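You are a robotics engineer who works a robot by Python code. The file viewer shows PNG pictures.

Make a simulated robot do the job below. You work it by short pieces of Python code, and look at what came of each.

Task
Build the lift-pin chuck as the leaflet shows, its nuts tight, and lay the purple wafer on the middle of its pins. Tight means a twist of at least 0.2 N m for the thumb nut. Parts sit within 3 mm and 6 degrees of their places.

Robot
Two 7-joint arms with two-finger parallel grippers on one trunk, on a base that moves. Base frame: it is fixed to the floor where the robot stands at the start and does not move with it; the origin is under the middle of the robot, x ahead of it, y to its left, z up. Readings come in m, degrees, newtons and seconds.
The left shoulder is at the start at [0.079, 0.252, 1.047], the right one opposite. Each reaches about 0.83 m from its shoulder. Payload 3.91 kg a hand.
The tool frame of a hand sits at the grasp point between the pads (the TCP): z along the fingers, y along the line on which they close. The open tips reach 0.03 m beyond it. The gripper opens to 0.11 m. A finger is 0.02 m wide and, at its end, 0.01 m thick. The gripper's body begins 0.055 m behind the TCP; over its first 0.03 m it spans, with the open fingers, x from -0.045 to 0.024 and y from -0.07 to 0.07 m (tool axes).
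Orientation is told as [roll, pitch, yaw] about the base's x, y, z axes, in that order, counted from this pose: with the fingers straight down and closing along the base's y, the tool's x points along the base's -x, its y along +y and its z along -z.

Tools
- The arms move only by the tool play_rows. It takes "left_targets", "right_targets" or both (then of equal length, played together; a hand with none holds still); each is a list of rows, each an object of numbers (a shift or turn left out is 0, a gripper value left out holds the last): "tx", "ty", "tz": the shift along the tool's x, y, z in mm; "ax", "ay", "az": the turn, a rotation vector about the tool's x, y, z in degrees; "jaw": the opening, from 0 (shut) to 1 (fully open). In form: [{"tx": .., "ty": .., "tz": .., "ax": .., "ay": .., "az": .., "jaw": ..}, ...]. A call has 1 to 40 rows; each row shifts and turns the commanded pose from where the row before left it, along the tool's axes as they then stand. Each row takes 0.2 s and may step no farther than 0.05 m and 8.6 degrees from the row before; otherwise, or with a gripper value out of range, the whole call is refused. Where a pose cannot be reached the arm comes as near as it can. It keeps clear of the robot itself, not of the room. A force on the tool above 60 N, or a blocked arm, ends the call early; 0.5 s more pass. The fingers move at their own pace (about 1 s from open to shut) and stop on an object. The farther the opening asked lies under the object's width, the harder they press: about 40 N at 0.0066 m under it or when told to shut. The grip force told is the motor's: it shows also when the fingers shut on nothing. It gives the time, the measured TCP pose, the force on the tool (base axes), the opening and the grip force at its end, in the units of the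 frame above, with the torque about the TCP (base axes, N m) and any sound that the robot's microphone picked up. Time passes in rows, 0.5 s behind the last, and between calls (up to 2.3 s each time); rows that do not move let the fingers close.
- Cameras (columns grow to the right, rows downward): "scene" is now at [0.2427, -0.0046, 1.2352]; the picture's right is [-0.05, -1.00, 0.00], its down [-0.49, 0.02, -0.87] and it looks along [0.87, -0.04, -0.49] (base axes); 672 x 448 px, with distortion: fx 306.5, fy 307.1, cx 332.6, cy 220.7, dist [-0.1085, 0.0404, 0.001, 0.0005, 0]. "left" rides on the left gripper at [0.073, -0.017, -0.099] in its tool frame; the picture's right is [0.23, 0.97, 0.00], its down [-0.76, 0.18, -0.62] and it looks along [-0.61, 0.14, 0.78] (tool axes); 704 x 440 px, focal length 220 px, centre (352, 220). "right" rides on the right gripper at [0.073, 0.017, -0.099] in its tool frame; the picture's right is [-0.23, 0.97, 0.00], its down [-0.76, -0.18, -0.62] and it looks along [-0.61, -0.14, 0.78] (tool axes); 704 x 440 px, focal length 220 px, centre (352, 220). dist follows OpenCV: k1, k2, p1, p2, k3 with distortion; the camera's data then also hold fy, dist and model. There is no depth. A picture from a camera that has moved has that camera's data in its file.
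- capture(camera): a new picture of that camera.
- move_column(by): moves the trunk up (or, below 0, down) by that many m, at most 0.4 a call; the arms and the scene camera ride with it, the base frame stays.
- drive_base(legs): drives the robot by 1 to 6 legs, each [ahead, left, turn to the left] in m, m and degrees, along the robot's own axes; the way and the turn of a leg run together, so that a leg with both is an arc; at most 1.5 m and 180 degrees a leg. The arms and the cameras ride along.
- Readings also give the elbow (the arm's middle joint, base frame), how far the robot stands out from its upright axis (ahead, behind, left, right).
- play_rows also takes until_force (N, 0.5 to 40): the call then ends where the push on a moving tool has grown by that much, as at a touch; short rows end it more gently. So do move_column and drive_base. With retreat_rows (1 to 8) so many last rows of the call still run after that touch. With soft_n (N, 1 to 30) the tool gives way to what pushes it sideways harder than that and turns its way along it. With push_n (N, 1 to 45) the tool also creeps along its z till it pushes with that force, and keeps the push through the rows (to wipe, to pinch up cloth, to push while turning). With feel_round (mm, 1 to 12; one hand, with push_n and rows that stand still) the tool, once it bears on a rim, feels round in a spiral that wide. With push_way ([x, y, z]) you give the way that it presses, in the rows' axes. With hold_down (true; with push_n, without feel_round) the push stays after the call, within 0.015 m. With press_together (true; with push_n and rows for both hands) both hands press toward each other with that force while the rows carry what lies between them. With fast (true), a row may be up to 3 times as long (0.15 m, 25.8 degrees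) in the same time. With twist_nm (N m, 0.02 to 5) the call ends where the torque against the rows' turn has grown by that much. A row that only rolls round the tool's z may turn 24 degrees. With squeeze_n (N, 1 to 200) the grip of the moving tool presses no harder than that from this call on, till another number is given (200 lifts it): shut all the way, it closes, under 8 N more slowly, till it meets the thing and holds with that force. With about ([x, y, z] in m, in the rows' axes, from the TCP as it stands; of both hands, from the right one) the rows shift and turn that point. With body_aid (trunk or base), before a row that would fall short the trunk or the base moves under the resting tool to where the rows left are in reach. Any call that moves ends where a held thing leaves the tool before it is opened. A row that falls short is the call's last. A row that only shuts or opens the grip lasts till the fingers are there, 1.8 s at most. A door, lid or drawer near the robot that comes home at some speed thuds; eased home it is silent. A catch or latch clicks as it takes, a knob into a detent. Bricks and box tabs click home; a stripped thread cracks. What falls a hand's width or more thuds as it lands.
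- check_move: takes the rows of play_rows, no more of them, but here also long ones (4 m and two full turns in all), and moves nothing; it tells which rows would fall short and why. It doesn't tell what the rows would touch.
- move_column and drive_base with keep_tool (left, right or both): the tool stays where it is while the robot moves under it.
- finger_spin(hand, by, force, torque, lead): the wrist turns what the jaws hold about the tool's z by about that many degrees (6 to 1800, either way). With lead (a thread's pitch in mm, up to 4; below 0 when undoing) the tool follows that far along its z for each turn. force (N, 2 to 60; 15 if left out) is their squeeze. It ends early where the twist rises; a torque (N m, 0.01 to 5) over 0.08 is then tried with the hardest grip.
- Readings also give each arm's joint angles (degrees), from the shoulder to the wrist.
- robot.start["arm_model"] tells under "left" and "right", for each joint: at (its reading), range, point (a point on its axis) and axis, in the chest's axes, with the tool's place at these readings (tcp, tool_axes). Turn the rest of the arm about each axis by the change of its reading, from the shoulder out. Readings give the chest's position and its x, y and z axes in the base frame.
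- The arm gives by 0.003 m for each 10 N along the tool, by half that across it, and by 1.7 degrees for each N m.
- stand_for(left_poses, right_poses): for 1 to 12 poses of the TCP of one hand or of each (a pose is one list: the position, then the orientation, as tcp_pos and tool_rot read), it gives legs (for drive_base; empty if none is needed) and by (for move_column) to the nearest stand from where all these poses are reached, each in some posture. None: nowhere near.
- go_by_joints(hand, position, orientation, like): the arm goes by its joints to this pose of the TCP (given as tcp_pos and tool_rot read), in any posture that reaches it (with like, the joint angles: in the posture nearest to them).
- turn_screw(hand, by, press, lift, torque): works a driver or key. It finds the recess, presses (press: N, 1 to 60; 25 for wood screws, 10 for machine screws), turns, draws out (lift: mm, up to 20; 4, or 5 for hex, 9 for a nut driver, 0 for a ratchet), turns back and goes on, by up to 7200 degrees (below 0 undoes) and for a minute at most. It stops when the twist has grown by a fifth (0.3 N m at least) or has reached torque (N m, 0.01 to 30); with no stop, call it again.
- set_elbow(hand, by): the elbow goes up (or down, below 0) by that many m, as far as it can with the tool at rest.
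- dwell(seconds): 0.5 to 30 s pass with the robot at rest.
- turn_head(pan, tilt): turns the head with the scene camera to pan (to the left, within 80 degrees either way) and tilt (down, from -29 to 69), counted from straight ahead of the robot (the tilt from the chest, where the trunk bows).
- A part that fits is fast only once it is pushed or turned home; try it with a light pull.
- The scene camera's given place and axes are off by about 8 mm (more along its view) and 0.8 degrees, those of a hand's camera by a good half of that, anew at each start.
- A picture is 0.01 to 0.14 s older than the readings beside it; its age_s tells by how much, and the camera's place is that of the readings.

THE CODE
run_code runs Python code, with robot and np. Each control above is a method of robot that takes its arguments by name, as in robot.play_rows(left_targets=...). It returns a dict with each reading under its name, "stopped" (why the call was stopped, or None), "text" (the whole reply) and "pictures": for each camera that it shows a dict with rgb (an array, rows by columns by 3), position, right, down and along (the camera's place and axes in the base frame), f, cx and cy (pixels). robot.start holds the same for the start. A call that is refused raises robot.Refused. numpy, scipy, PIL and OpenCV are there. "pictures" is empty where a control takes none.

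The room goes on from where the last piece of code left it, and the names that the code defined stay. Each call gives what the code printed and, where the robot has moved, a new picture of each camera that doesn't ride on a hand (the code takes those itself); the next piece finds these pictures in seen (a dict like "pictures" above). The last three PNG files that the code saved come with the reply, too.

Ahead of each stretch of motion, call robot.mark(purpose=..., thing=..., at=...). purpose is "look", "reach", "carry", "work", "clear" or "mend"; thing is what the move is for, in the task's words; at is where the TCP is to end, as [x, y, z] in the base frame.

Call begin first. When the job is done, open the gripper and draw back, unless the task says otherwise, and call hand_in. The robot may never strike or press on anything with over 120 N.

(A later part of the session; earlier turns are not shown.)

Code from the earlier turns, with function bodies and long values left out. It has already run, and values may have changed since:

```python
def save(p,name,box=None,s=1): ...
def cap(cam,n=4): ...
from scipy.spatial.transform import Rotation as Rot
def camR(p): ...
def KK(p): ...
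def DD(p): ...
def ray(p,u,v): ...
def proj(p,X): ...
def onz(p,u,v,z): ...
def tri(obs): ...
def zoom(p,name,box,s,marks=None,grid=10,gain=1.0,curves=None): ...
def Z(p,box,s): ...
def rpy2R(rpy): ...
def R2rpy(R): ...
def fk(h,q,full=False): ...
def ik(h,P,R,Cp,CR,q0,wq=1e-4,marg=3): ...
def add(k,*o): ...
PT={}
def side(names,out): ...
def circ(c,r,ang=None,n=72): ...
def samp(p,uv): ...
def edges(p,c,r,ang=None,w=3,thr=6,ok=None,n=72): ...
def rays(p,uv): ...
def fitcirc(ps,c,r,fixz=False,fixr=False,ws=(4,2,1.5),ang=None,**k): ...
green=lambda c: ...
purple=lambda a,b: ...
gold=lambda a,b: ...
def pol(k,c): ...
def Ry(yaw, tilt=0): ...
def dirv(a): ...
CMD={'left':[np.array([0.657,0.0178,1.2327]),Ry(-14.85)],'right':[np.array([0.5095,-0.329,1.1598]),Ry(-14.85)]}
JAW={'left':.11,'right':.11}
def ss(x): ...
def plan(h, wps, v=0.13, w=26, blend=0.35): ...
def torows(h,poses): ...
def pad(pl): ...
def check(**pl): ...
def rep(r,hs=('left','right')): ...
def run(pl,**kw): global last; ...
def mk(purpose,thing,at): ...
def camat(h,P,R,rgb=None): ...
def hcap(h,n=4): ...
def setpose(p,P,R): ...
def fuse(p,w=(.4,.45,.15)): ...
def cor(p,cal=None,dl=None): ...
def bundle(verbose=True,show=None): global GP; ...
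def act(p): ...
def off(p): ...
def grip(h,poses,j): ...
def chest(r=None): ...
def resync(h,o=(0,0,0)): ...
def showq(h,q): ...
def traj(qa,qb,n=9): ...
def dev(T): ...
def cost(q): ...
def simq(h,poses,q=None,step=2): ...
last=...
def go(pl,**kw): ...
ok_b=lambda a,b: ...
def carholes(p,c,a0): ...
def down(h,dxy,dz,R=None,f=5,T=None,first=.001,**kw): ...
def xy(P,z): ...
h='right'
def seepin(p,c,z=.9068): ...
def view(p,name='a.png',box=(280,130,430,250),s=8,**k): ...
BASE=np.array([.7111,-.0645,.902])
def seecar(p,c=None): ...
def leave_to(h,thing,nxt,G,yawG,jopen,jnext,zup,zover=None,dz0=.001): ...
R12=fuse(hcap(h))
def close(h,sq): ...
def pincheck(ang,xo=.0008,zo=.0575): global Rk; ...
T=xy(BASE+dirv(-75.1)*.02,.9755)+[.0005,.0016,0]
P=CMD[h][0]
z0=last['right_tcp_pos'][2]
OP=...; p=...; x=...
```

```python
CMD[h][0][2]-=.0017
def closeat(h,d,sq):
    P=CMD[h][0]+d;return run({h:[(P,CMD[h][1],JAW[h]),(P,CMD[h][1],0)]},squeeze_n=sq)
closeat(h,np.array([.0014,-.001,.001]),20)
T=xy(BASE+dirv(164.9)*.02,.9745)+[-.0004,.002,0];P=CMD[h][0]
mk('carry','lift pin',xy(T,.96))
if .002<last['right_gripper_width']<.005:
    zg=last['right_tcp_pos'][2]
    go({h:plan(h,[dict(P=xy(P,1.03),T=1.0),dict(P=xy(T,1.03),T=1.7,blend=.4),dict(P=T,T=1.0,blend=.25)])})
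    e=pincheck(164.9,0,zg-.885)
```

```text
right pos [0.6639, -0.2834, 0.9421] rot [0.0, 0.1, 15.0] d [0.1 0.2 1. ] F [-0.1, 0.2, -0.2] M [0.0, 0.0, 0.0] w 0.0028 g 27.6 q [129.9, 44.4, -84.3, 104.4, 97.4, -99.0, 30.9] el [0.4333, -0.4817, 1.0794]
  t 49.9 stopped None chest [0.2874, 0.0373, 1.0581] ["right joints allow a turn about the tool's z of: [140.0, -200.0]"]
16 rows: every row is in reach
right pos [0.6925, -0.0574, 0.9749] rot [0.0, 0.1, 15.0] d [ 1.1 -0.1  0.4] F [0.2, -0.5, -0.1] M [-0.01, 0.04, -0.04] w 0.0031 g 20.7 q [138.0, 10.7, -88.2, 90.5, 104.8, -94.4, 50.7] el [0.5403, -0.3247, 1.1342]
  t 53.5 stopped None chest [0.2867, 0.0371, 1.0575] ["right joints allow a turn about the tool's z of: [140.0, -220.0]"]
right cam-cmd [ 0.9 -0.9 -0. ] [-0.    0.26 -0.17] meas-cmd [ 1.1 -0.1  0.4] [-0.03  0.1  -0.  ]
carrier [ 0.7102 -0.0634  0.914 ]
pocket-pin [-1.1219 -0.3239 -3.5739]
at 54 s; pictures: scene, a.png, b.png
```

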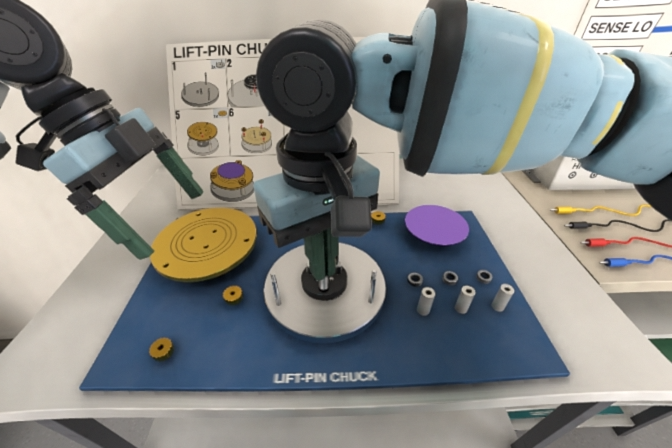

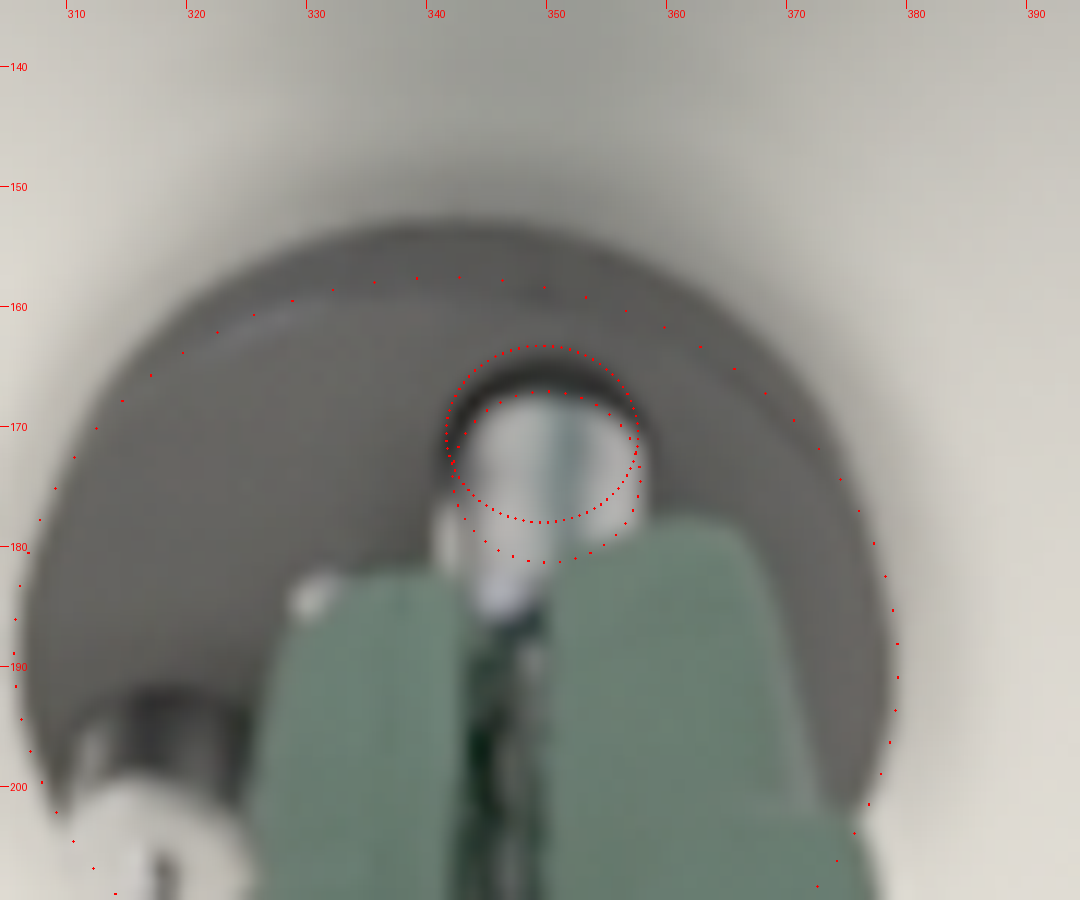

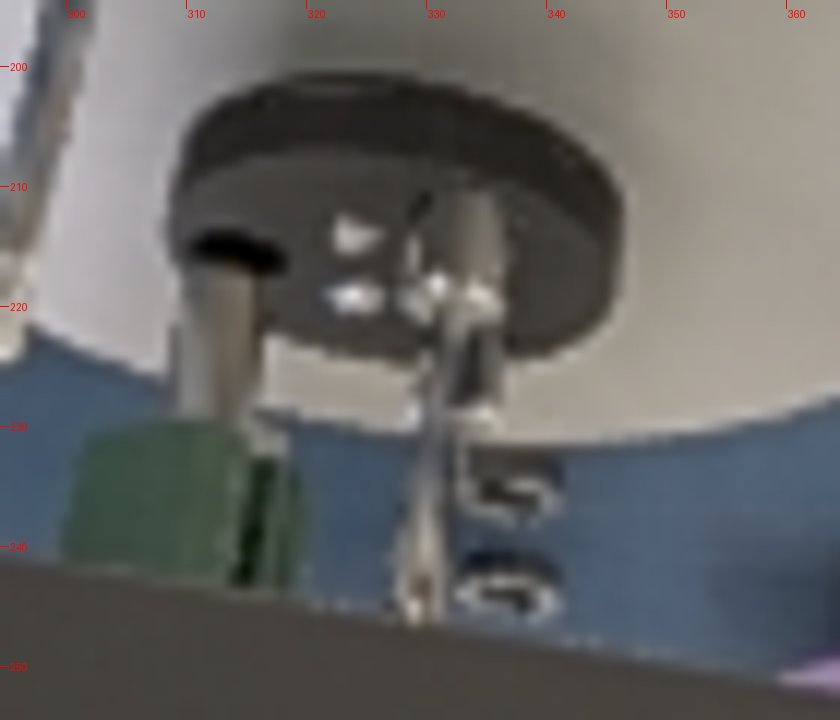

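```python
def down(h,dxy,dz,R=None,f=5,T=None,first=.001,**kw):
    P=CMD[h][0];z0=last[h+'_tcp_pos'][2];R=CMD[h][1] if R is None else R
    wp=[dict(P=P+[dxy[0],dxy[1],-first],R=R,T=.4),dict(P=P+[dxy[0],dxy[1],-dz],T=T or max(1.,dz/.013),blend=.3)]
    r=go({h:plan(h,wp)},until_force=f,**kw)
    if r['stopped']: CMD[h][0][2]=r[h+'_tcp_pos'][2]-.0004
    d=z0-r[h+'_tcp_pos'][2];print('went down',round(d*1e3,1));return d
d=down('right',(-.0003,-.0001),.0162,f=4,first=.0015)
notg=lambda a,b:not green(a) and not green(b)
def seesp(p,c,z=.921):
    return fitcirc([p],xy(c,z),.0032,fixz=True,ws=(4,2,1.5),ok=lambda a,b:a[0]<b[0])
if d>.0118:
    OP=np.array([.0004,-.0002,.0002])
    leave_to(h,'lift pin','white spacer',xy(PT['sp1'],.929)-OP,15,.018,.03,1.01,.995,dz0=.002)
    R14=fuse(hcap(h));p=cor(R14);x=seesp(p,PT['sp1']);print(x,'rel',(x[0][:3]-act(R14)[0])*1e3)
    view(p,s=6,curves=[proj(p,circ(x[0][:3],r,n=36)) for r in(x[0][3],.008)]);zoom(cap('scene'),'b.png',(255,205,395,345),6,gain=1.3)
```

```text
8 rows: every row is in reach
right pos [0.6914, -0.0583, 0.9603] rot [-0.1, -0.2, 15.1] d [ 0.3 -0.9  2. ] F [0.8, 1.3, 3.3] M [0.05, -0.03, 0.0] w 0.0031 g 20.3 q [136.7, 11.1, -88.9, 91.7, 103.4, -93.2, 51.2] el [0.5414, -0.3287, 1.1222]
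  t 55.4 stopped None chest [0.2867, 0.0372, 1.0576] ["right joints allow a turn about the tool's z of: [140.0, -220.0]"]
went down 14.6
right pos [0.6901, -0.0569, 0.9617] rot [0.0, -0.1, 15.1] d [-1.   0.5  1.4] F [-0.3, -0.8, -0.7] M [0.0, -0.02, 0.02] w 0.0181 g 0.1 q [136.7, 11.2, -88.7, 91.9, 103.6, -93.3, 51.3] el [0.5414, -0.3287, 1.1222]
  t 56.1 stopped None chest [0.2867, 0.0371, 1.0575] ["right joints allow a turn about the tool's z of: [140.0, -220.0]"]
14 rows: every row is in reach
right pos [0.6414, -0.1762, 0.9284] rot [0.0, -0.3, 15.2] d [-0.6 -0.7 -0.4] F [0.3, 1.0, -0.3] M [0.02, -0.03, 0.01] w 0.0303 g 0.2 q [134.1, 33.4, -90.5, 111.4, 100.5, -91.6, 48.1] el [0.4772, -0.4363, 1.1049]
  t 59.2 stopped None chest [0.2866, 0.0371, 1.058] ["right joints allow a turn about the tool's z of: [140.0, -220.0]"]
right cam-cmd [ 0.9 -2.7  1.2] [ 0.19 -0.17 -0.02] meas-cmd [-0.6 -0.7 -0.4] [ 0.08 -0.29  0.2 ]
(array([ 0.6422, -0.1742,  0.921 ,  0.0031]), [72], 0.11) rel [ 0.3121  2.0595 -7.8044]
at 59 s; pictures: scene, a.png, b.png
```

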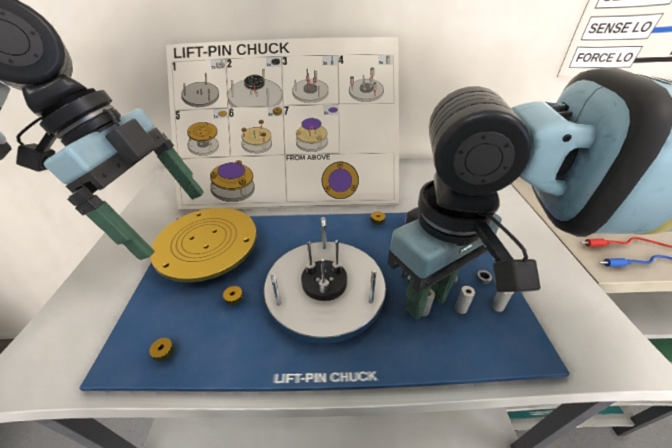

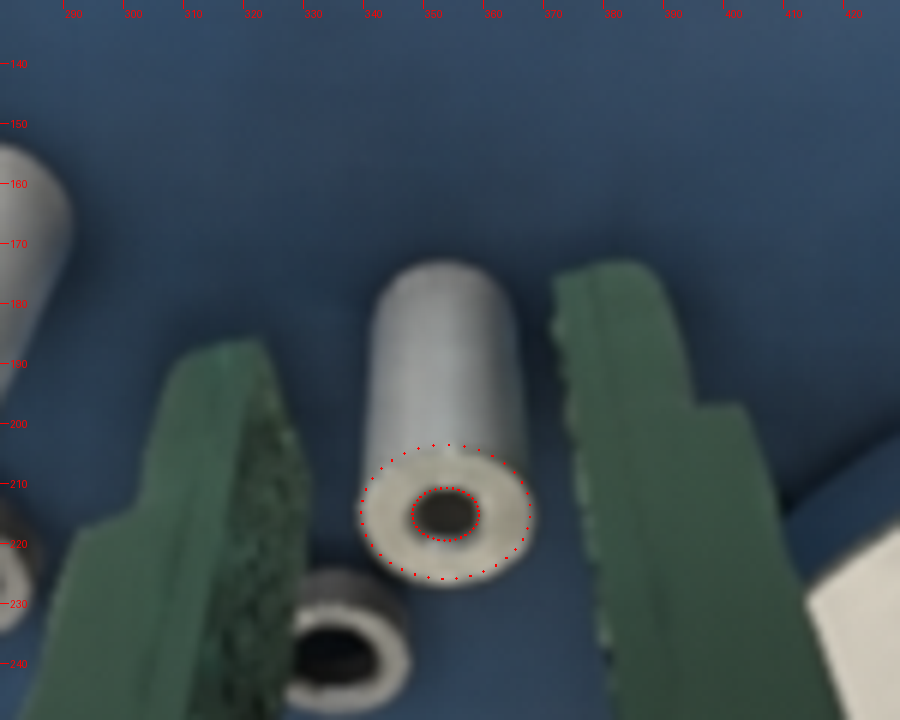

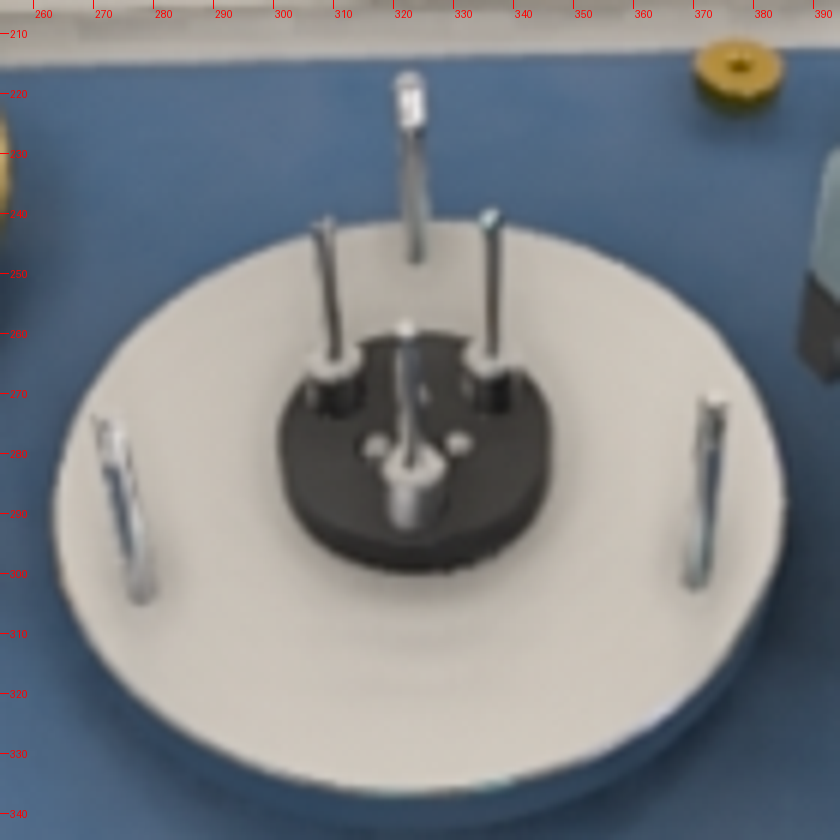

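```python
STUD={k:BASE+dirv(a)*.066 for k,a in(('F',-15.1),('L',104.9),('R',-135.1))};print(STUD)
def seebase(p):
    return fitcirc([p],xy(BASE,.9012),.0798,fixz=True,ws=(3,2),ok=lambda a,b:notg(a,b) and b[2]>b[0]*1.2 and a[0]>b[0]+25,n=120)
def spcheck(k,zg):
    global Rk
    Rk=fuse(hcap(h));p=cor(Rk);Pa,Ra=act(Rk);b=seebase(p);print('base',b,'car',seecar(p))
    zt=Pa[2]-(zg-.921);x=seesp(p,Pa,zt);print('sp',x,(x[0][:3]-Pa)*1e3)
    s=STUD[k]-BASE+b[0][:3];e=s-x[0][:3];print('stud-spacer',e[:2]*1e3,'gap',zt-.036-.957)
    view(p,'a.png',box=(305,125,395,235),s=9,gain=1.2,curves=[proj(p,circ(xy(x[0],z),r,n=36)) for z,r in((zt,.0032),(zt,.008),(zt-.036,.008))]+[proj(p,circ(xy(s,z),r,n=24)) for z,r in((.902,.0025),(.945,.003),(.957,.003))])
    zoom(cap('left'),'b.png',(270,170,400,260),7,gain=1.3);return e
def carrysp(k,o):
    global zg
    T=xy(STUD[k],1.010)+o;P=CMD[h][0];zg=last['right_tcp_pos'][2]
    assert .013<last['right_gripper_width']<.017
    mk('carry','white spacer',xy(T,.946));d=np.linalg.norm((T-P)[:2])
    go({h:plan(h,[dict(P=xy(P,1.025),T=1.0),dict(P=xy(T,1.025),T=max(1.4,d/.14),blend=.4),dict(P=T,T=.6,blend=.4)])})
    return spcheck(k,zg)
closeat(h,np.array([.0003,.0023,.0003]),20)
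e=carrysp('F',[0,.0018,0])
```

```text
{'F': array([ 0.7748, -0.0817,  0.902 ]), 'L': array([ 0.6941, -0.0007,  0.902 ]), 'R': array([ 0.6643, -0.1111,  0.902 ])}
right pos [0.6439, -0.1738, 0.9313] rot [0.0, -0.3, 15.2] d [ 1.6 -0.6  2.2] F [0.4, 0.0, -0.4] M [0.0, 0.01, 0.0] w 0.015 g 17.7 q [134.1, 33.0, -90.3, 111.2, 100.5, -91.7, 48.3] el [0.4769, -0.4357, 1.1032]
  t 60.3 stopped None chest [0.2866, 0.0371, 1.058] ["right joints allow a turn about the tool's z of: [140.0, -220.0]"]
12 rows: every row is in reach
right pos [0.7764, -0.0801, 1.0123] rot [0.0, -0.2, 15.1] d [ 1.6 -0.2  2.3] F [-0.5, 0.2, 0.1] M [-0.02, -0.01, -0.01] w 0.0149 g 16.9 q [139.6, 3.5, -87.8, 64.4, 103.6, -99.7, 32.3] el [0.5501, -0.2835, 1.1397]
  t 63.1 stopped None chest [0.2858, 0.0371, 1.0574] ["right joints allow a turn about the tool's z of: [140.0, -200.0]"]
right cam-cmd [ 1.2 -0.4  0.3] [ 0.03 -0.09 -0.05] meas-cmd [ 1.6 -0.2  2.3] [ 0.05 -0.19  0.1 ]
Traceback (most recent call last):
  File "code42", line 7, in spcheck
    Rk=fuse(hcap(h));p=cor(Rk);Pa,Ra=act(Rk);b=seebase(p);print('base',b,'car',seecar(p))
                                                                               ~~~~~~^^^
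  File "code35", line 4, in seecar
    x=fitcirc([p],c,.03,fixz=True,ws=(3,2),ang=np.arange(-110,130,4),ok=lambda a,b:not green(a) and not green(b) and b[0]>120 and a[0]<90);return x
  File "code14", line 32, in fitcirc
    s=least_squares(f,x[free],loss='cauchy',f_scale=.3,x_scale=.001);x[free]=s.x
  File "code14", line 31, in f
    return np.concatenate([np.linalg.norm((p['position']+d*((xx[2]-p['position'][2])/d[:,2])[:,None])[:,:2]-xx[:2],axis=1)-xx[3] for p,d in D])*1e3
           ~~~~~~~~~~~~~~^^^^^^^^^^^^^^^^^^^^^^^^^^^^^^^^^^^^^^^^^^^^^^^^^^^^^^^^^^^^^^^^^^^^^^^^^^^^^^^^^^^^^^^^^^^^^^^^^^^^^^^^^^^^^^^^^^^^^^
ValueError: need at least one array to concatenate
at 63 s; pictures: scene
```

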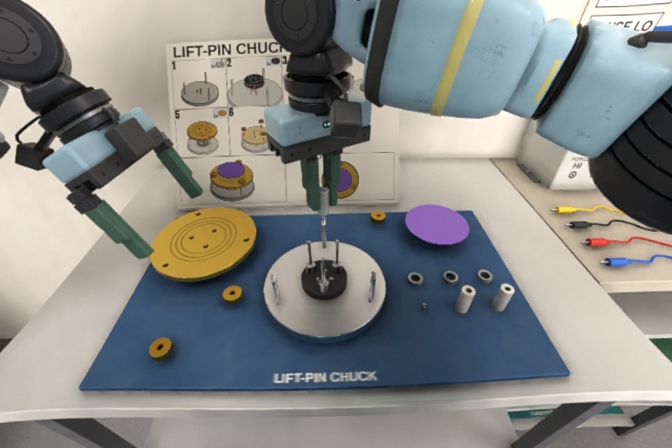

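```python
def seecar(p,c=None):
    return fitcirc([p],xy(BASE if c is None else c,.914),.0296,fixz=True,fixr=True,ws=(3,2),ang=np.arange(-100,120,4),ok=lambda a,b:notg(a,b) and b[0]>a[0]+40)
def spcheck(k,zg):
    global Rk
    Rk=fuse(hcap(h));p=cor(Rk);Pa,Ra=act(Rk);b=seebase(p);print('base',b)
    zt=Pa[2]-(zg-.921);x=seesp(p,Pa,zt);print('sp',x,(x[0][:3]-Pa)*1e3)
    s=STUD[k]-BASE+b[0][:3];e=s-x[0][:3];print('stud-spacer',e[:2]*1e3,'gap',zt-.036-.957)
    view(p,'a.png',box=(305,125,395,235),s=9,gain=1.,curves=[proj(p,circ(xy(x[0],z),r,n=36)) for z,r in((zt,.0032),(zt,.008),(zt-.036,.008))]+[proj(p,circ(xy(s,z),r,n=24)) for z,r in((.902,.0025),(.945,.003),(.957,.003))])
    zoom(p,'b.png',(200,0,520,260),3.5,marks=proj(p,[xy(STUD[j]-BASE+b[0][:3],.957) for j in STUD]),curves=[fitcirc.E[0],proj(p,circ(b[0][:3],b[0][3]))]);return e
zg=.9297;e=spcheck('F',zg)
```

```text
right cam-cmd [ 1.2 -0.4  0.3] [ 0.03 -0.09 -0.05] meas-cmd [ 1.6 -0.2  2.3] [ 0.05 -0.19  0.1 ]
base (array([ 0.7124, -0.0635,  0.9012,  0.0794]), [73], 0.08)
sp (array([ 0.7757, -0.0805,  1.0024,  0.0036]), [72], 0.13) [-0.0163 -0.4444 -8.7   ]
stud-spacer [ 0.4227 -0.1805] gap 0.009382340612069107
at 63 s; pictures: a.png, b.png
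```

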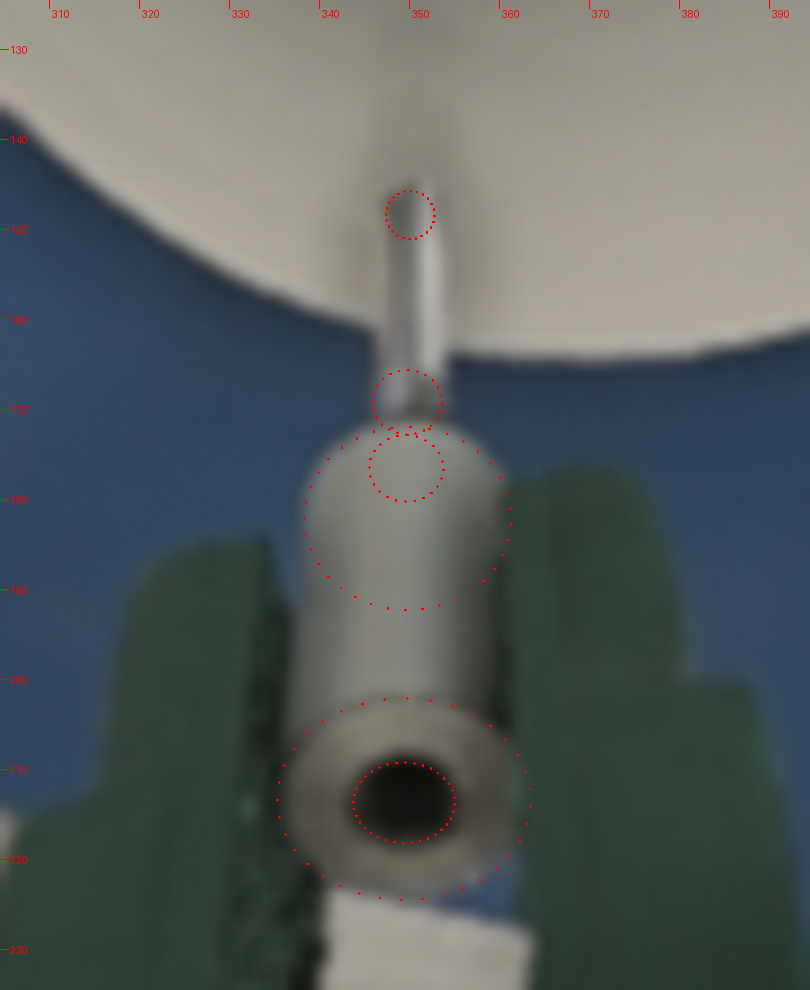

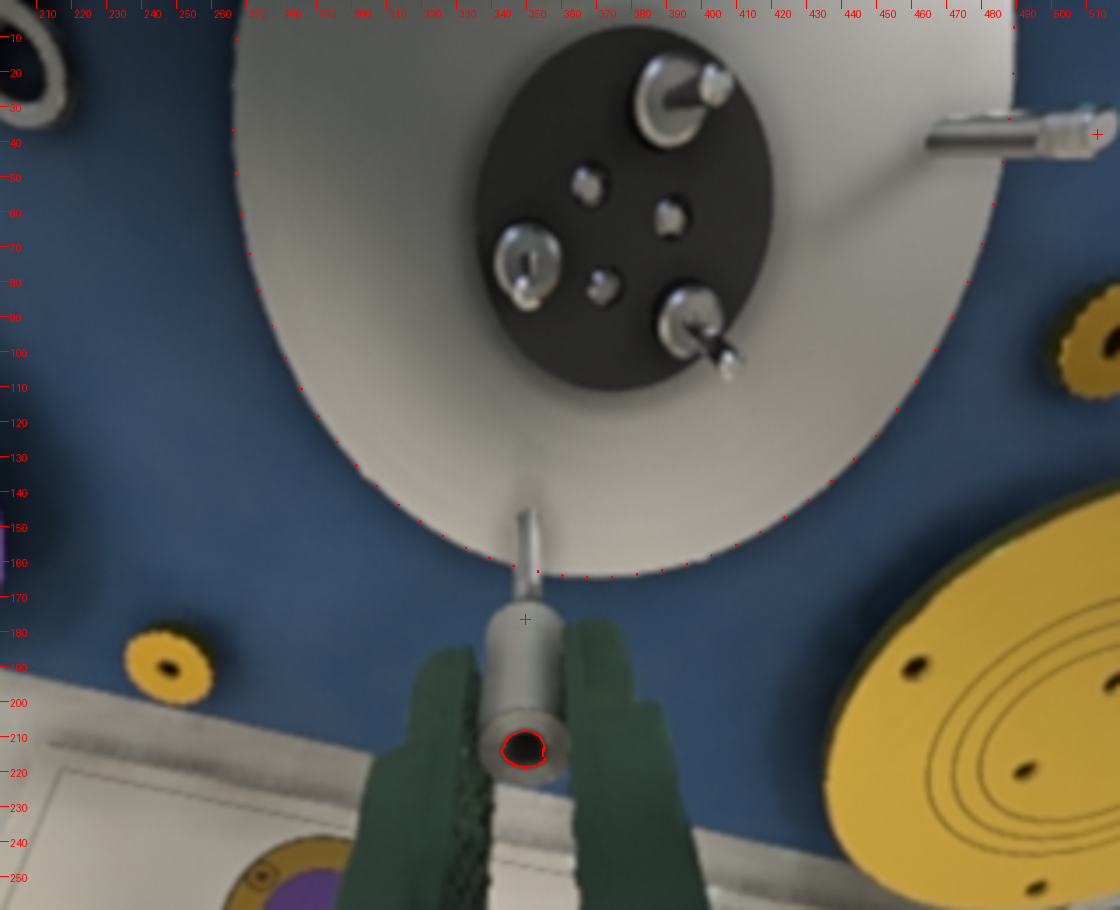

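```python
d=down('right',(0,.0002),.066,f=6,first=.002,T=3.4)
if d>.061:
    OP=np.array([.0004,-.0014,.0004])
    leave_to(h,'white spacer','white spacer',xy(PT['sp2'],.929)-OP,15,.028,.03,1.01,.995,dz0=.002)
    R14=fuse(hcap(h));p=cor(R14);x=seesp(p,PT['sp2']);print(x,'rel',(x[0][:3]-act(R14)[0])*1e3)
    view(p,s=6,curves=[proj(p,circ(x[0][:3],r,n=36)) for r in(x[0][3],.008)])
zoom(cap('left'),'b.png',(270,170,400,260),7,gain=1.3)
```

```text
19 rows: every row is in reach
right pos [0.7759, -0.0808, 0.9458] rot [0.0, -0.2, 15.1] d [ 1.1 -1.1  1.8] F [2.4, -0.2, 2.9] M [-0.01, -0.08, 0.0] w 0.0149 g 16.9 q [134.4, 5.4, -91.2, 70.0, 100.4, -93.4, 34.8] el [0.5566, -0.2944, 1.1128]
  t 67.1 stopped None chest [0.2859, 0.0371, 1.0576] ["right joints allow a turn about the tool's z of: [140.0, -200.0]"]
went down 66.5
right pos [0.7744, -0.0807, 0.9474] rot [0.0, -0.2, 15.1] d [-0.4 -1.   1.4] F [0.4, -0.4, 0.9] M [0.0, 0.02, 0.07] w 0.0283 g 0.1 q [134.4, 5.5, -91.2, 70.2, 100.4, -93.5, 35.0] el [0.5543, -0.2977, 1.1097]
  t 67.8 stopped None chest [0.2858, 0.0371, 1.0576] ["right joints allow a turn about the tool's z of: [140.0, -200.0]"]
15 rows: every row is in reach
right pos [0.6288, -0.2235, 0.9287] rot [-0.1, 0.0, 15.1] d [-0.4 -0.9  0.1] F [1.2, 0.4, 0.2] M [-0.01, -0.01, -0.03] w 0.0309 g 0.0 q [134.4, 41.2, -90.6, 114.5, 100.4, -92.9, 43.5] el [0.4464, -0.4704, 1.1007]
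  t 71.2 stopped None chest [0.2858, 0.0371, 1.0576] ["right joints allow a turn about the tool's z of: [130.0, -210.0]"]
right cam-cmd [-0.1 -1.3 -0.3] [-0.33 -0.05 -0.05] meas-cmd [-0.4 -0.9  0.1] [-0.1  -0.03  0.1 ]
(array([ 0.6299, -0.2233,  0.921 ,  0.0032]), [72], 0.13) rel [ 0.9338 -0.1415 -7.5949]
at 71 s; pictures: scene, a.png, b.png
```

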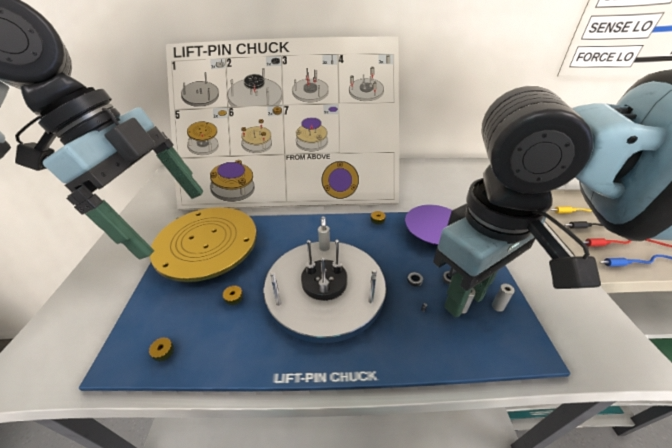

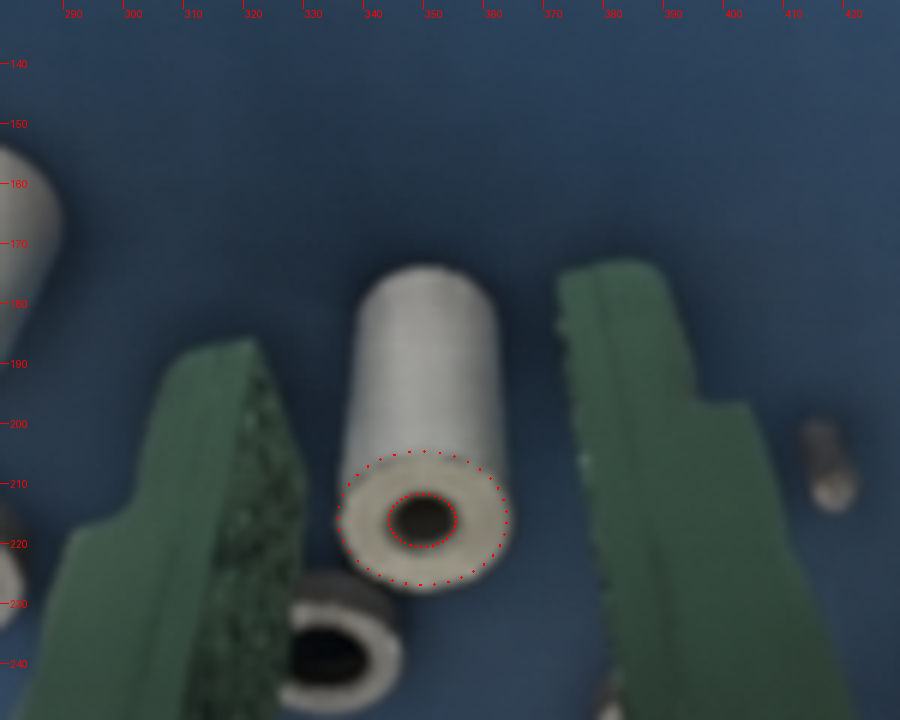

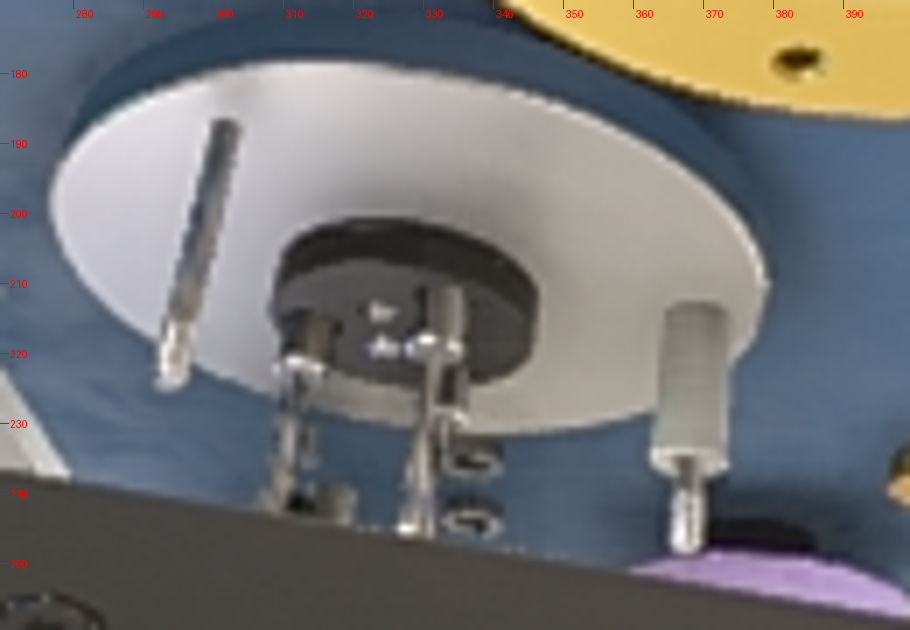

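```python
close(h,20)
e=carrysp('L',[-.0009,.0018,-.001])
```

```text
right pos [0.6289, -0.2233, 0.9286] rot [-0.1, 0.0, 15.1] d [-0.3 -0.7 -0. ] F [-0.9, -0.5, -0.5] M [0.01, 0.03, 0.02] w 0.0147 g 18.9 q [134.3, 41.2, -90.5, 114.5, 100.4, -92.9, 43.5] el [0.4464, -0.4704, 1.1007]
  t 72.4 stopped None chest [0.2858, 0.0371, 1.0576] ['left_mean force: [0.07, 0.25, -0.07]', 'right_mean force: [-0.12, 0.02, -0.22]', "right joints allow a turn about the tool's z of: [130.0, -210.0]"]
14 rows: every row is in reach
right pos [0.6928, 0.0003, 1.009] rot [-0.1, 0.0, 15.1] d [-0.4 -0.8 -0. ] F [-0.2, -0.2, -0.9] M [0.02, 0.0, -0.01] w 0.0147 g 19.3 q [141.9, 1.1, -86.5, 81.6, 108.0, -96.5, 52.1] el [0.5492, -0.2704, 1.1565]
  t 75.5 stopped None chest [0.2858, 0.0371, 1.0577] ["right joints allow a turn about the tool's z of: [130.0, -220.0]"]
right cam-cmd [ 0.7 -0.9  0.2] [-0.18 -0.04 -0.01] meas-cmd [-0.4 -0.8 -0. ] [-0.1  -0.03  0.1 ]
base (array([ 0.712 , -0.0632,  0.9012,  0.0798]), [86], 0.22)
sp (array([0.6947, 0.0005, 1.0014, 0.0036]), [67], 0.11) [ 1.5292 -0.1013 -7.6   ]
stud-spacer [0.3571 0.1047] gap 0.008436893219035624
at 76 s; pictures: scene, a.png, b.png
```

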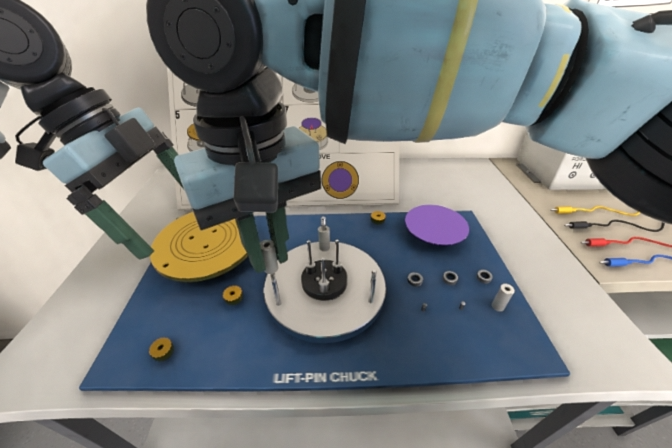

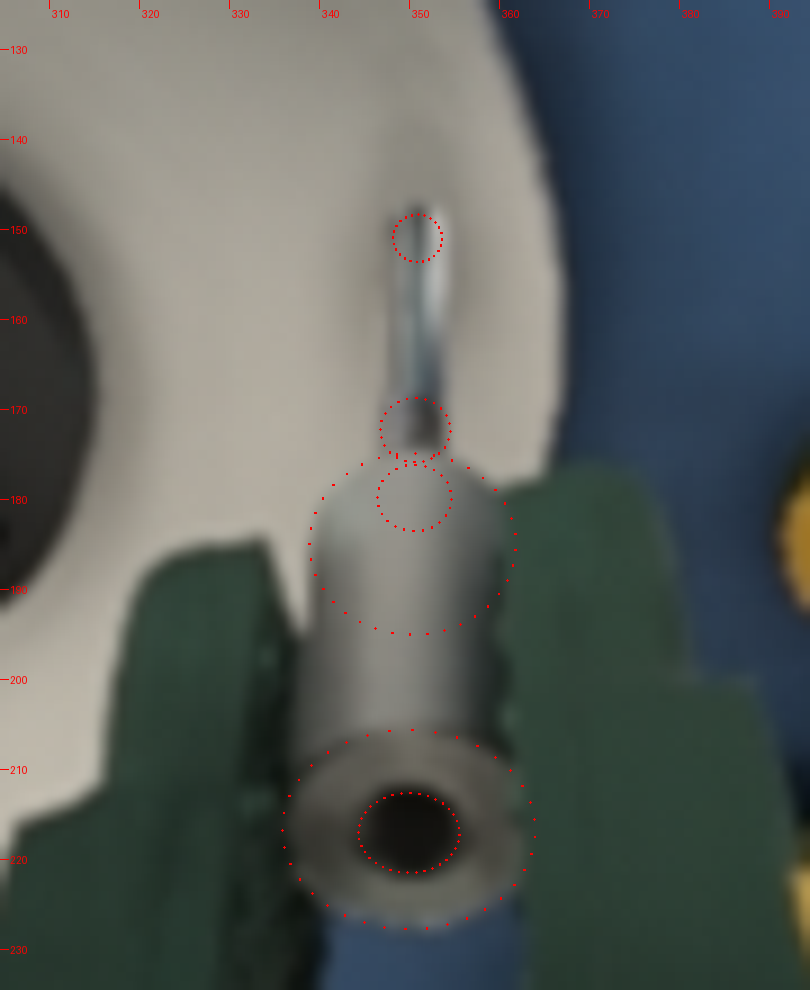

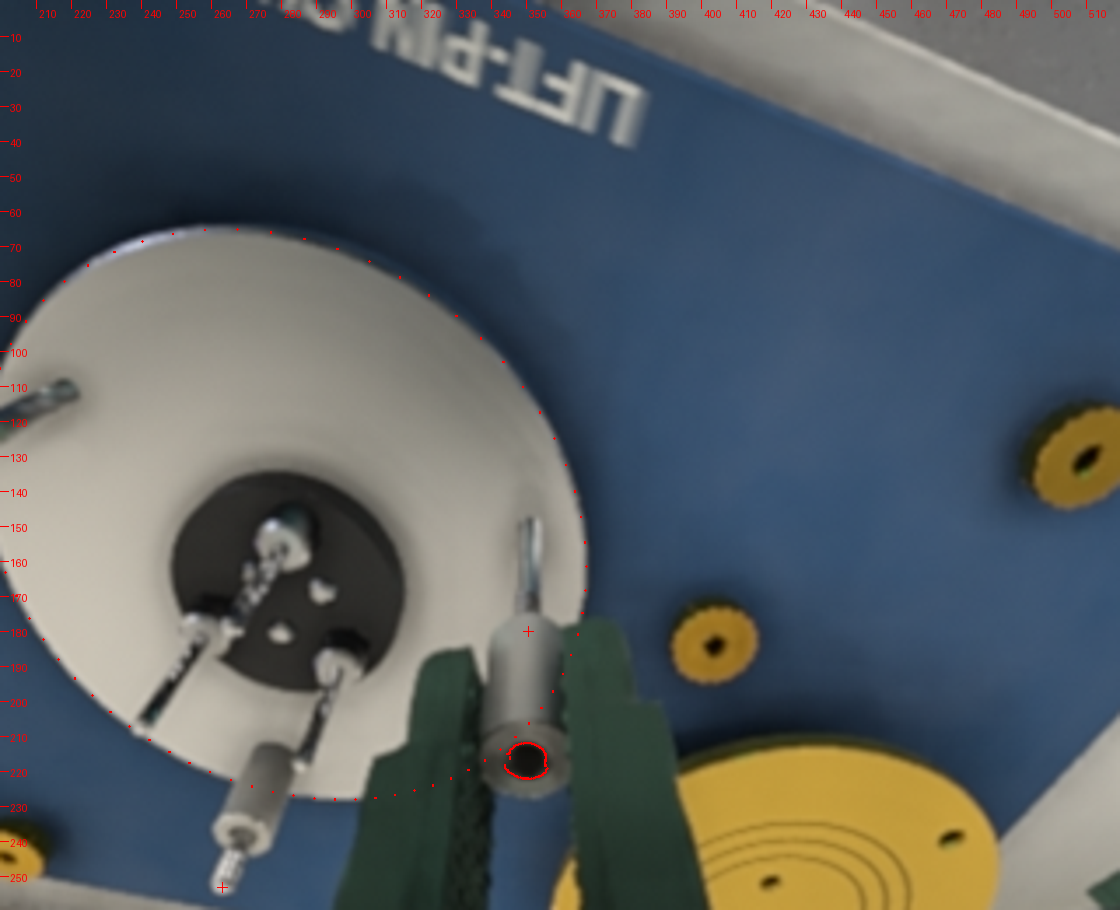

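```python
RsL=Rk
d=down('right',(-.0003,.0001),.0652,f=6,first=.002,T=3.4)
if d>.061:
    OP=np.array([-.0002,-.0014,.0002])
    leave_to(h,'white spacer','white spacer',xy(PT['sp3'],.929)-OP,15,.028,.03,1.015,1.0,dz0=.002)
    R14=fuse(hcap(h));p=cor(R14);x=seesp(p,PT['sp3']);print(x,'rel',(x[0][:3]-act(R14)[0])*1e3)
    view(p,s=6,curves=[proj(p,circ(x[0][:3],r,n=36)) for r in(x[0][3],.008)])
zoom(cap('left'),'b.png',(270,170,400,260),7,gain=1.3)
```

```text
19 rows: every row is in reach
right pos [0.6934, 0.0003, 0.944] rot [-0.2, 0.0, 15.0] d [ 0.5 -0.9  0.2] F [2.1, -2.9, 2.7] M [-0.02, 0.02, 0.0] w 0.0147 g 18.6 q [136.8, 1.9, -91.0, 86.0, 103.5, -90.7, 54.2] el [0.5556, -0.2743, 1.127]
  t 79.7 stopped None chest [0.2858, 0.0368, 1.0579] ["right joints allow a turn about the tool's z of: [120.0, -220.0]"]
went down 65.0
right pos [0.693, 0.0016, 0.9465] rot [-0.2, 0.0, 15.0] d [0.1 0.4 0.7] F [0.5, -0.3, -0.2] M [-0.01, 0.0, -0.02] w 0.0279 g 0.0 q [136.9, 1.8, -90.8, 86.0, 103.5, -90.8, 54.3] el [0.5556, -0.2743, 1.127]
  t 80.4 stopped None chest [0.2857, 0.0371, 1.0579] ["right joints allow a turn about the tool's z of: [120.0, -220.0]"]
18 rows: every row is in reach
right pos [0.6169, -0.2725, 0.9291] rot [0.2, 0.2, 15.1] d [ 0.  -1.8  0.3] F [0.4, -0.4, 1.3] M [0.0, 0.01, 0.01] w 0.0279 g 0.0 q [133.6, 49.2, -89.6, 116.0, 99.9, -94.5, 37.3] el [0.4062, -0.497, 1.0925]
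  t 84.3 stopped None chest [0.2857, 0.0371, 1.0577] ["right joints allow a turn about the tool's z of: [130.0, -210.0]"]
right cam-cmd [ 0.1 -1.8  0.6] [-0.    0.21  0.07] meas-cmd [ 0.  -1.8  0.3] [0.14 0.25 0.1 ]
(array([ 0.6175, -0.2724,  0.921 ,  0.0034]), [72], 0.18) rel [ 0.5479 -0.6011 -8.0289]
at 84 s; pictures: scene, a.png, b.png
```

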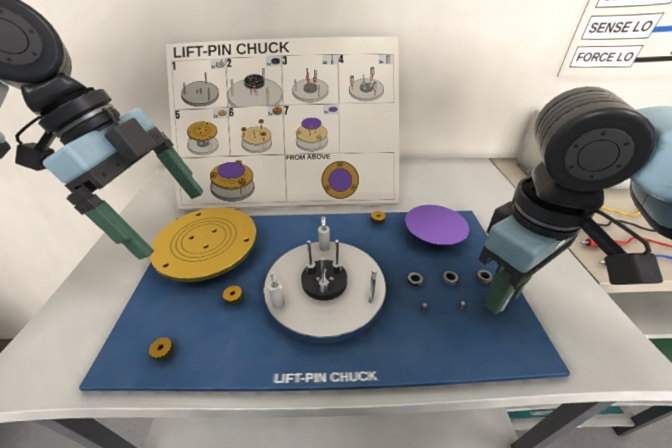

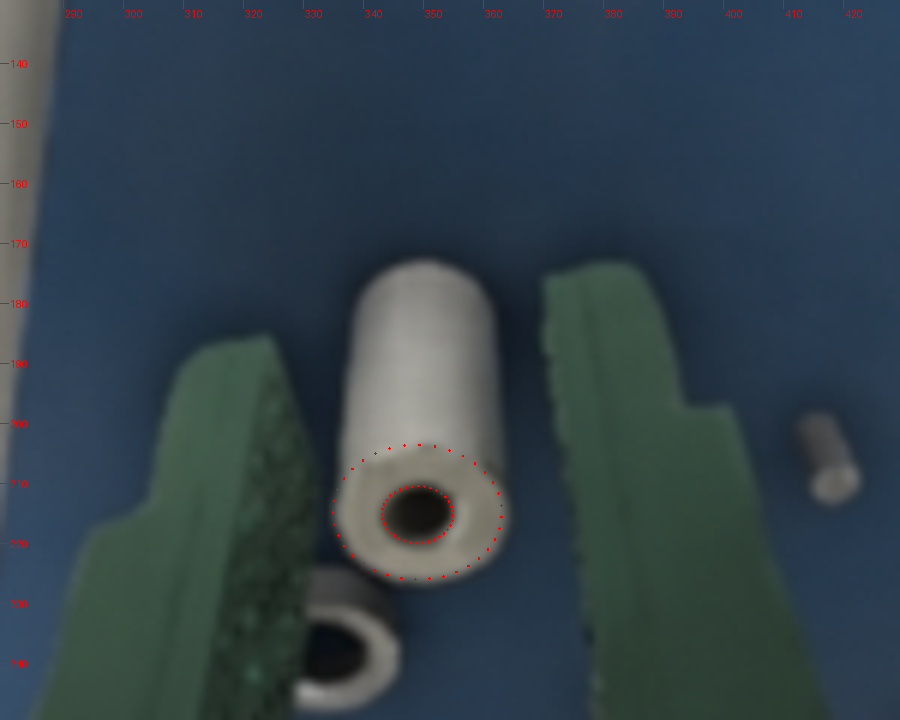

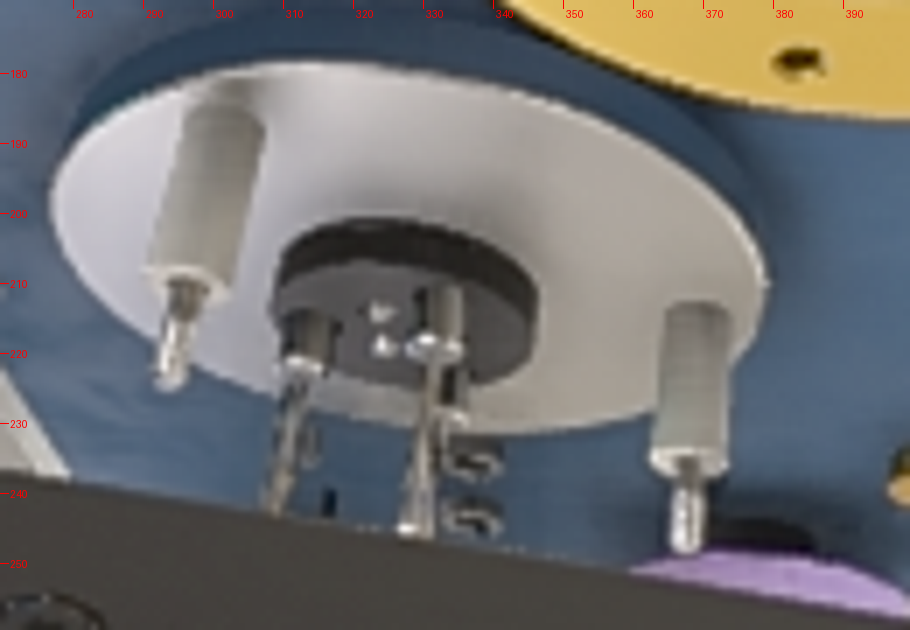

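```python
close(h,20)
e=carrysp('R',[-.0003,.0017,-.001])
```

```text
right pos [0.6169, -0.2725, 0.9289] rot [0.2, 0.2, 15.1] d [ 0.  -1.8  0.1] F [0.1, 1.1, 0.1] M [0.04, 0.02, 0.02] w 0.0148 g 18.0 q [133.5, 49.2, -89.6, 116.1, 99.9, -94.5, 37.3] el [0.4049, -0.4954, 1.091]
  t 85.3 stopped None chest [0.2858, 0.0371, 1.0577] ['left_mean force: [-0.05, 0.11, -0.05]', 'right_mean force: [-0.12, 0.04, -0.17]', "right joints allow a turn about the tool's z of: [130.0, -210.0]"]
12 rows: every row is in reach
right pos [0.6647, -0.1099, 1.0108] rot [0.2, 0.2, 15.1] d [ 0.7 -0.5  1.8] F [0.3, 0.2, -0.8] M [0.03, 0.03, -0.01] w 0.0148 g 18.5 q [142.4, 20.3, -87.0, 98.4, 109.5, -96.7, 49.8] el [0.5087, -0.3713, 1.1528]
  t 88.2 stopped None chest [0.2859, 0.0371, 1.0571] ["right joints allow a turn about the tool's z of: [130.0, -220.0]"]
right cam-cmd [1.4 0.4 2. ] [-0.05  0.07 -0.13] meas-cmd [ 0.7 -0.5  1.8] [0.14 0.25 0.1 ]
base (array([ 0.7129, -0.0642,  0.9012,  0.0802]), [88], 0.22)
sp (array([ 0.6647, -0.1095,  1.0022,  0.003 ]), [62], 0.09) [ 0.1871  0.0513 -7.9   ]
stud-spacer [ 1.4208 -1.3192] gap 0.009210867393570132
at 88 s; pictures: scene, a.png, b.png
```

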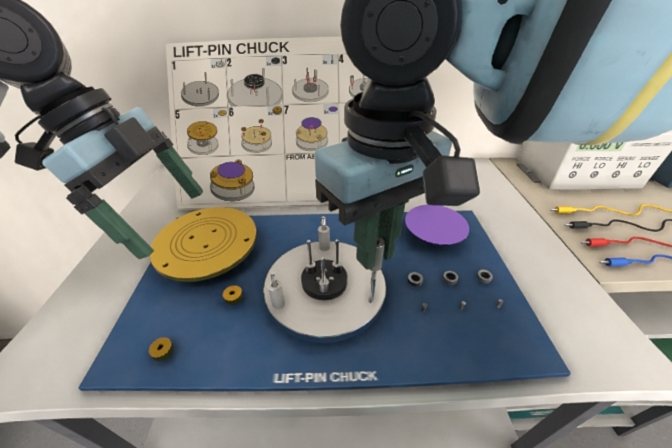

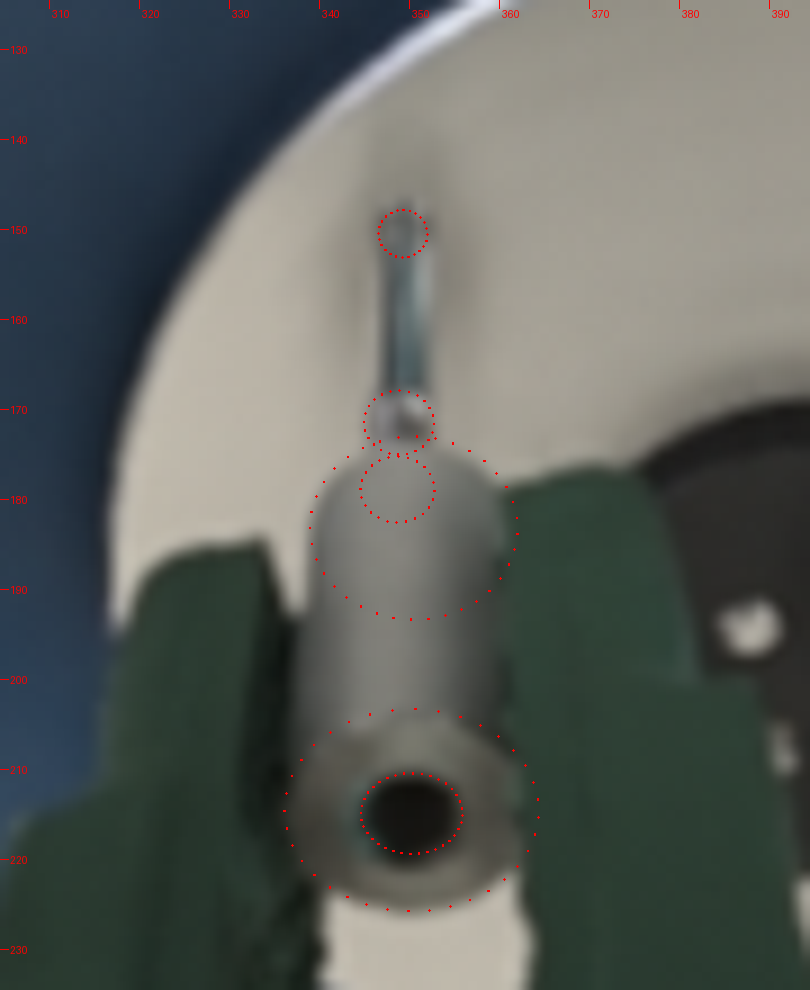

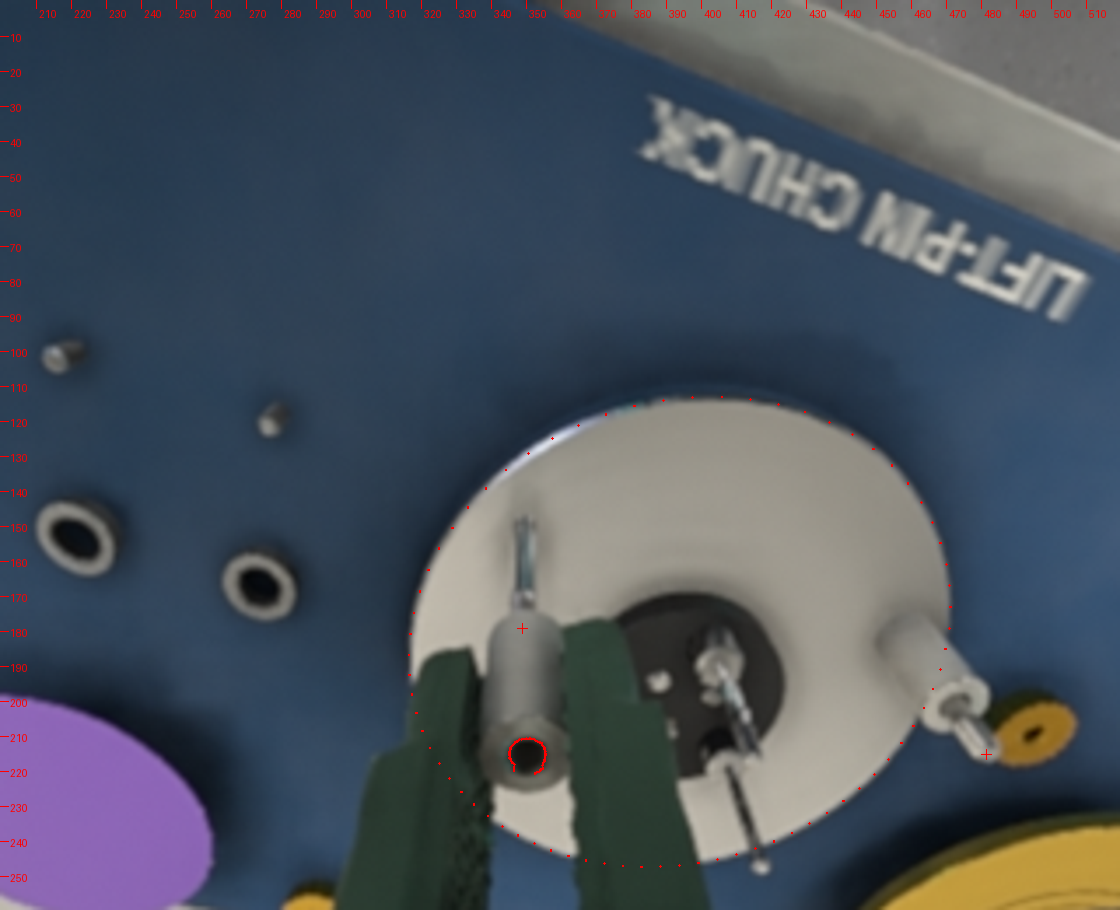

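```python
RsR=Rk
d=down('right',(.0003,-.0005),.0655,f=6,first=.002,T=3.4)
R15=fuse(hcap(h));L15=fuse(hcap('left'))
zoom(R15,'a.png',(260,100,620,290),4);save(L15,'b.png',None,2)
```

```text
19 rows: every row is in reach
right pos [0.6647, -0.1099, 0.9461] rot [0.1, 0.2, 15.0] d [ 0.4 -0.   2.6] F [-0.3, -0.6, 2.7] M [0.0, -0.03, 0.02] w 0.0148 g 17.8 q [137.2, 21.4, -91.3, 102.7, 103.7, -90.9, 51.4] el [0.5147, -0.3776, 1.1232]
  t 92.3 stopped None chest [0.2856, 0.0371, 1.0574] ["right joints allow a turn about the tool's z of: [140.0, -220.0]"]
went down 64.7
right cam-cmd [ 1.7 -1.5  0.5] [-0.09  0.19 -0.01] meas-cmd [ 0.4 -0.   2.6] [ 0.04  0.22 -0.  ]
left cam-cmd [-2.  -0.1  0.1] [-0.15 -0.26  0.11] meas-cmd [-0.6  0.9 -0.8] [-0.04 -0.08  0.04]
at 92 s; pictures: scene, a.png, b.png
```

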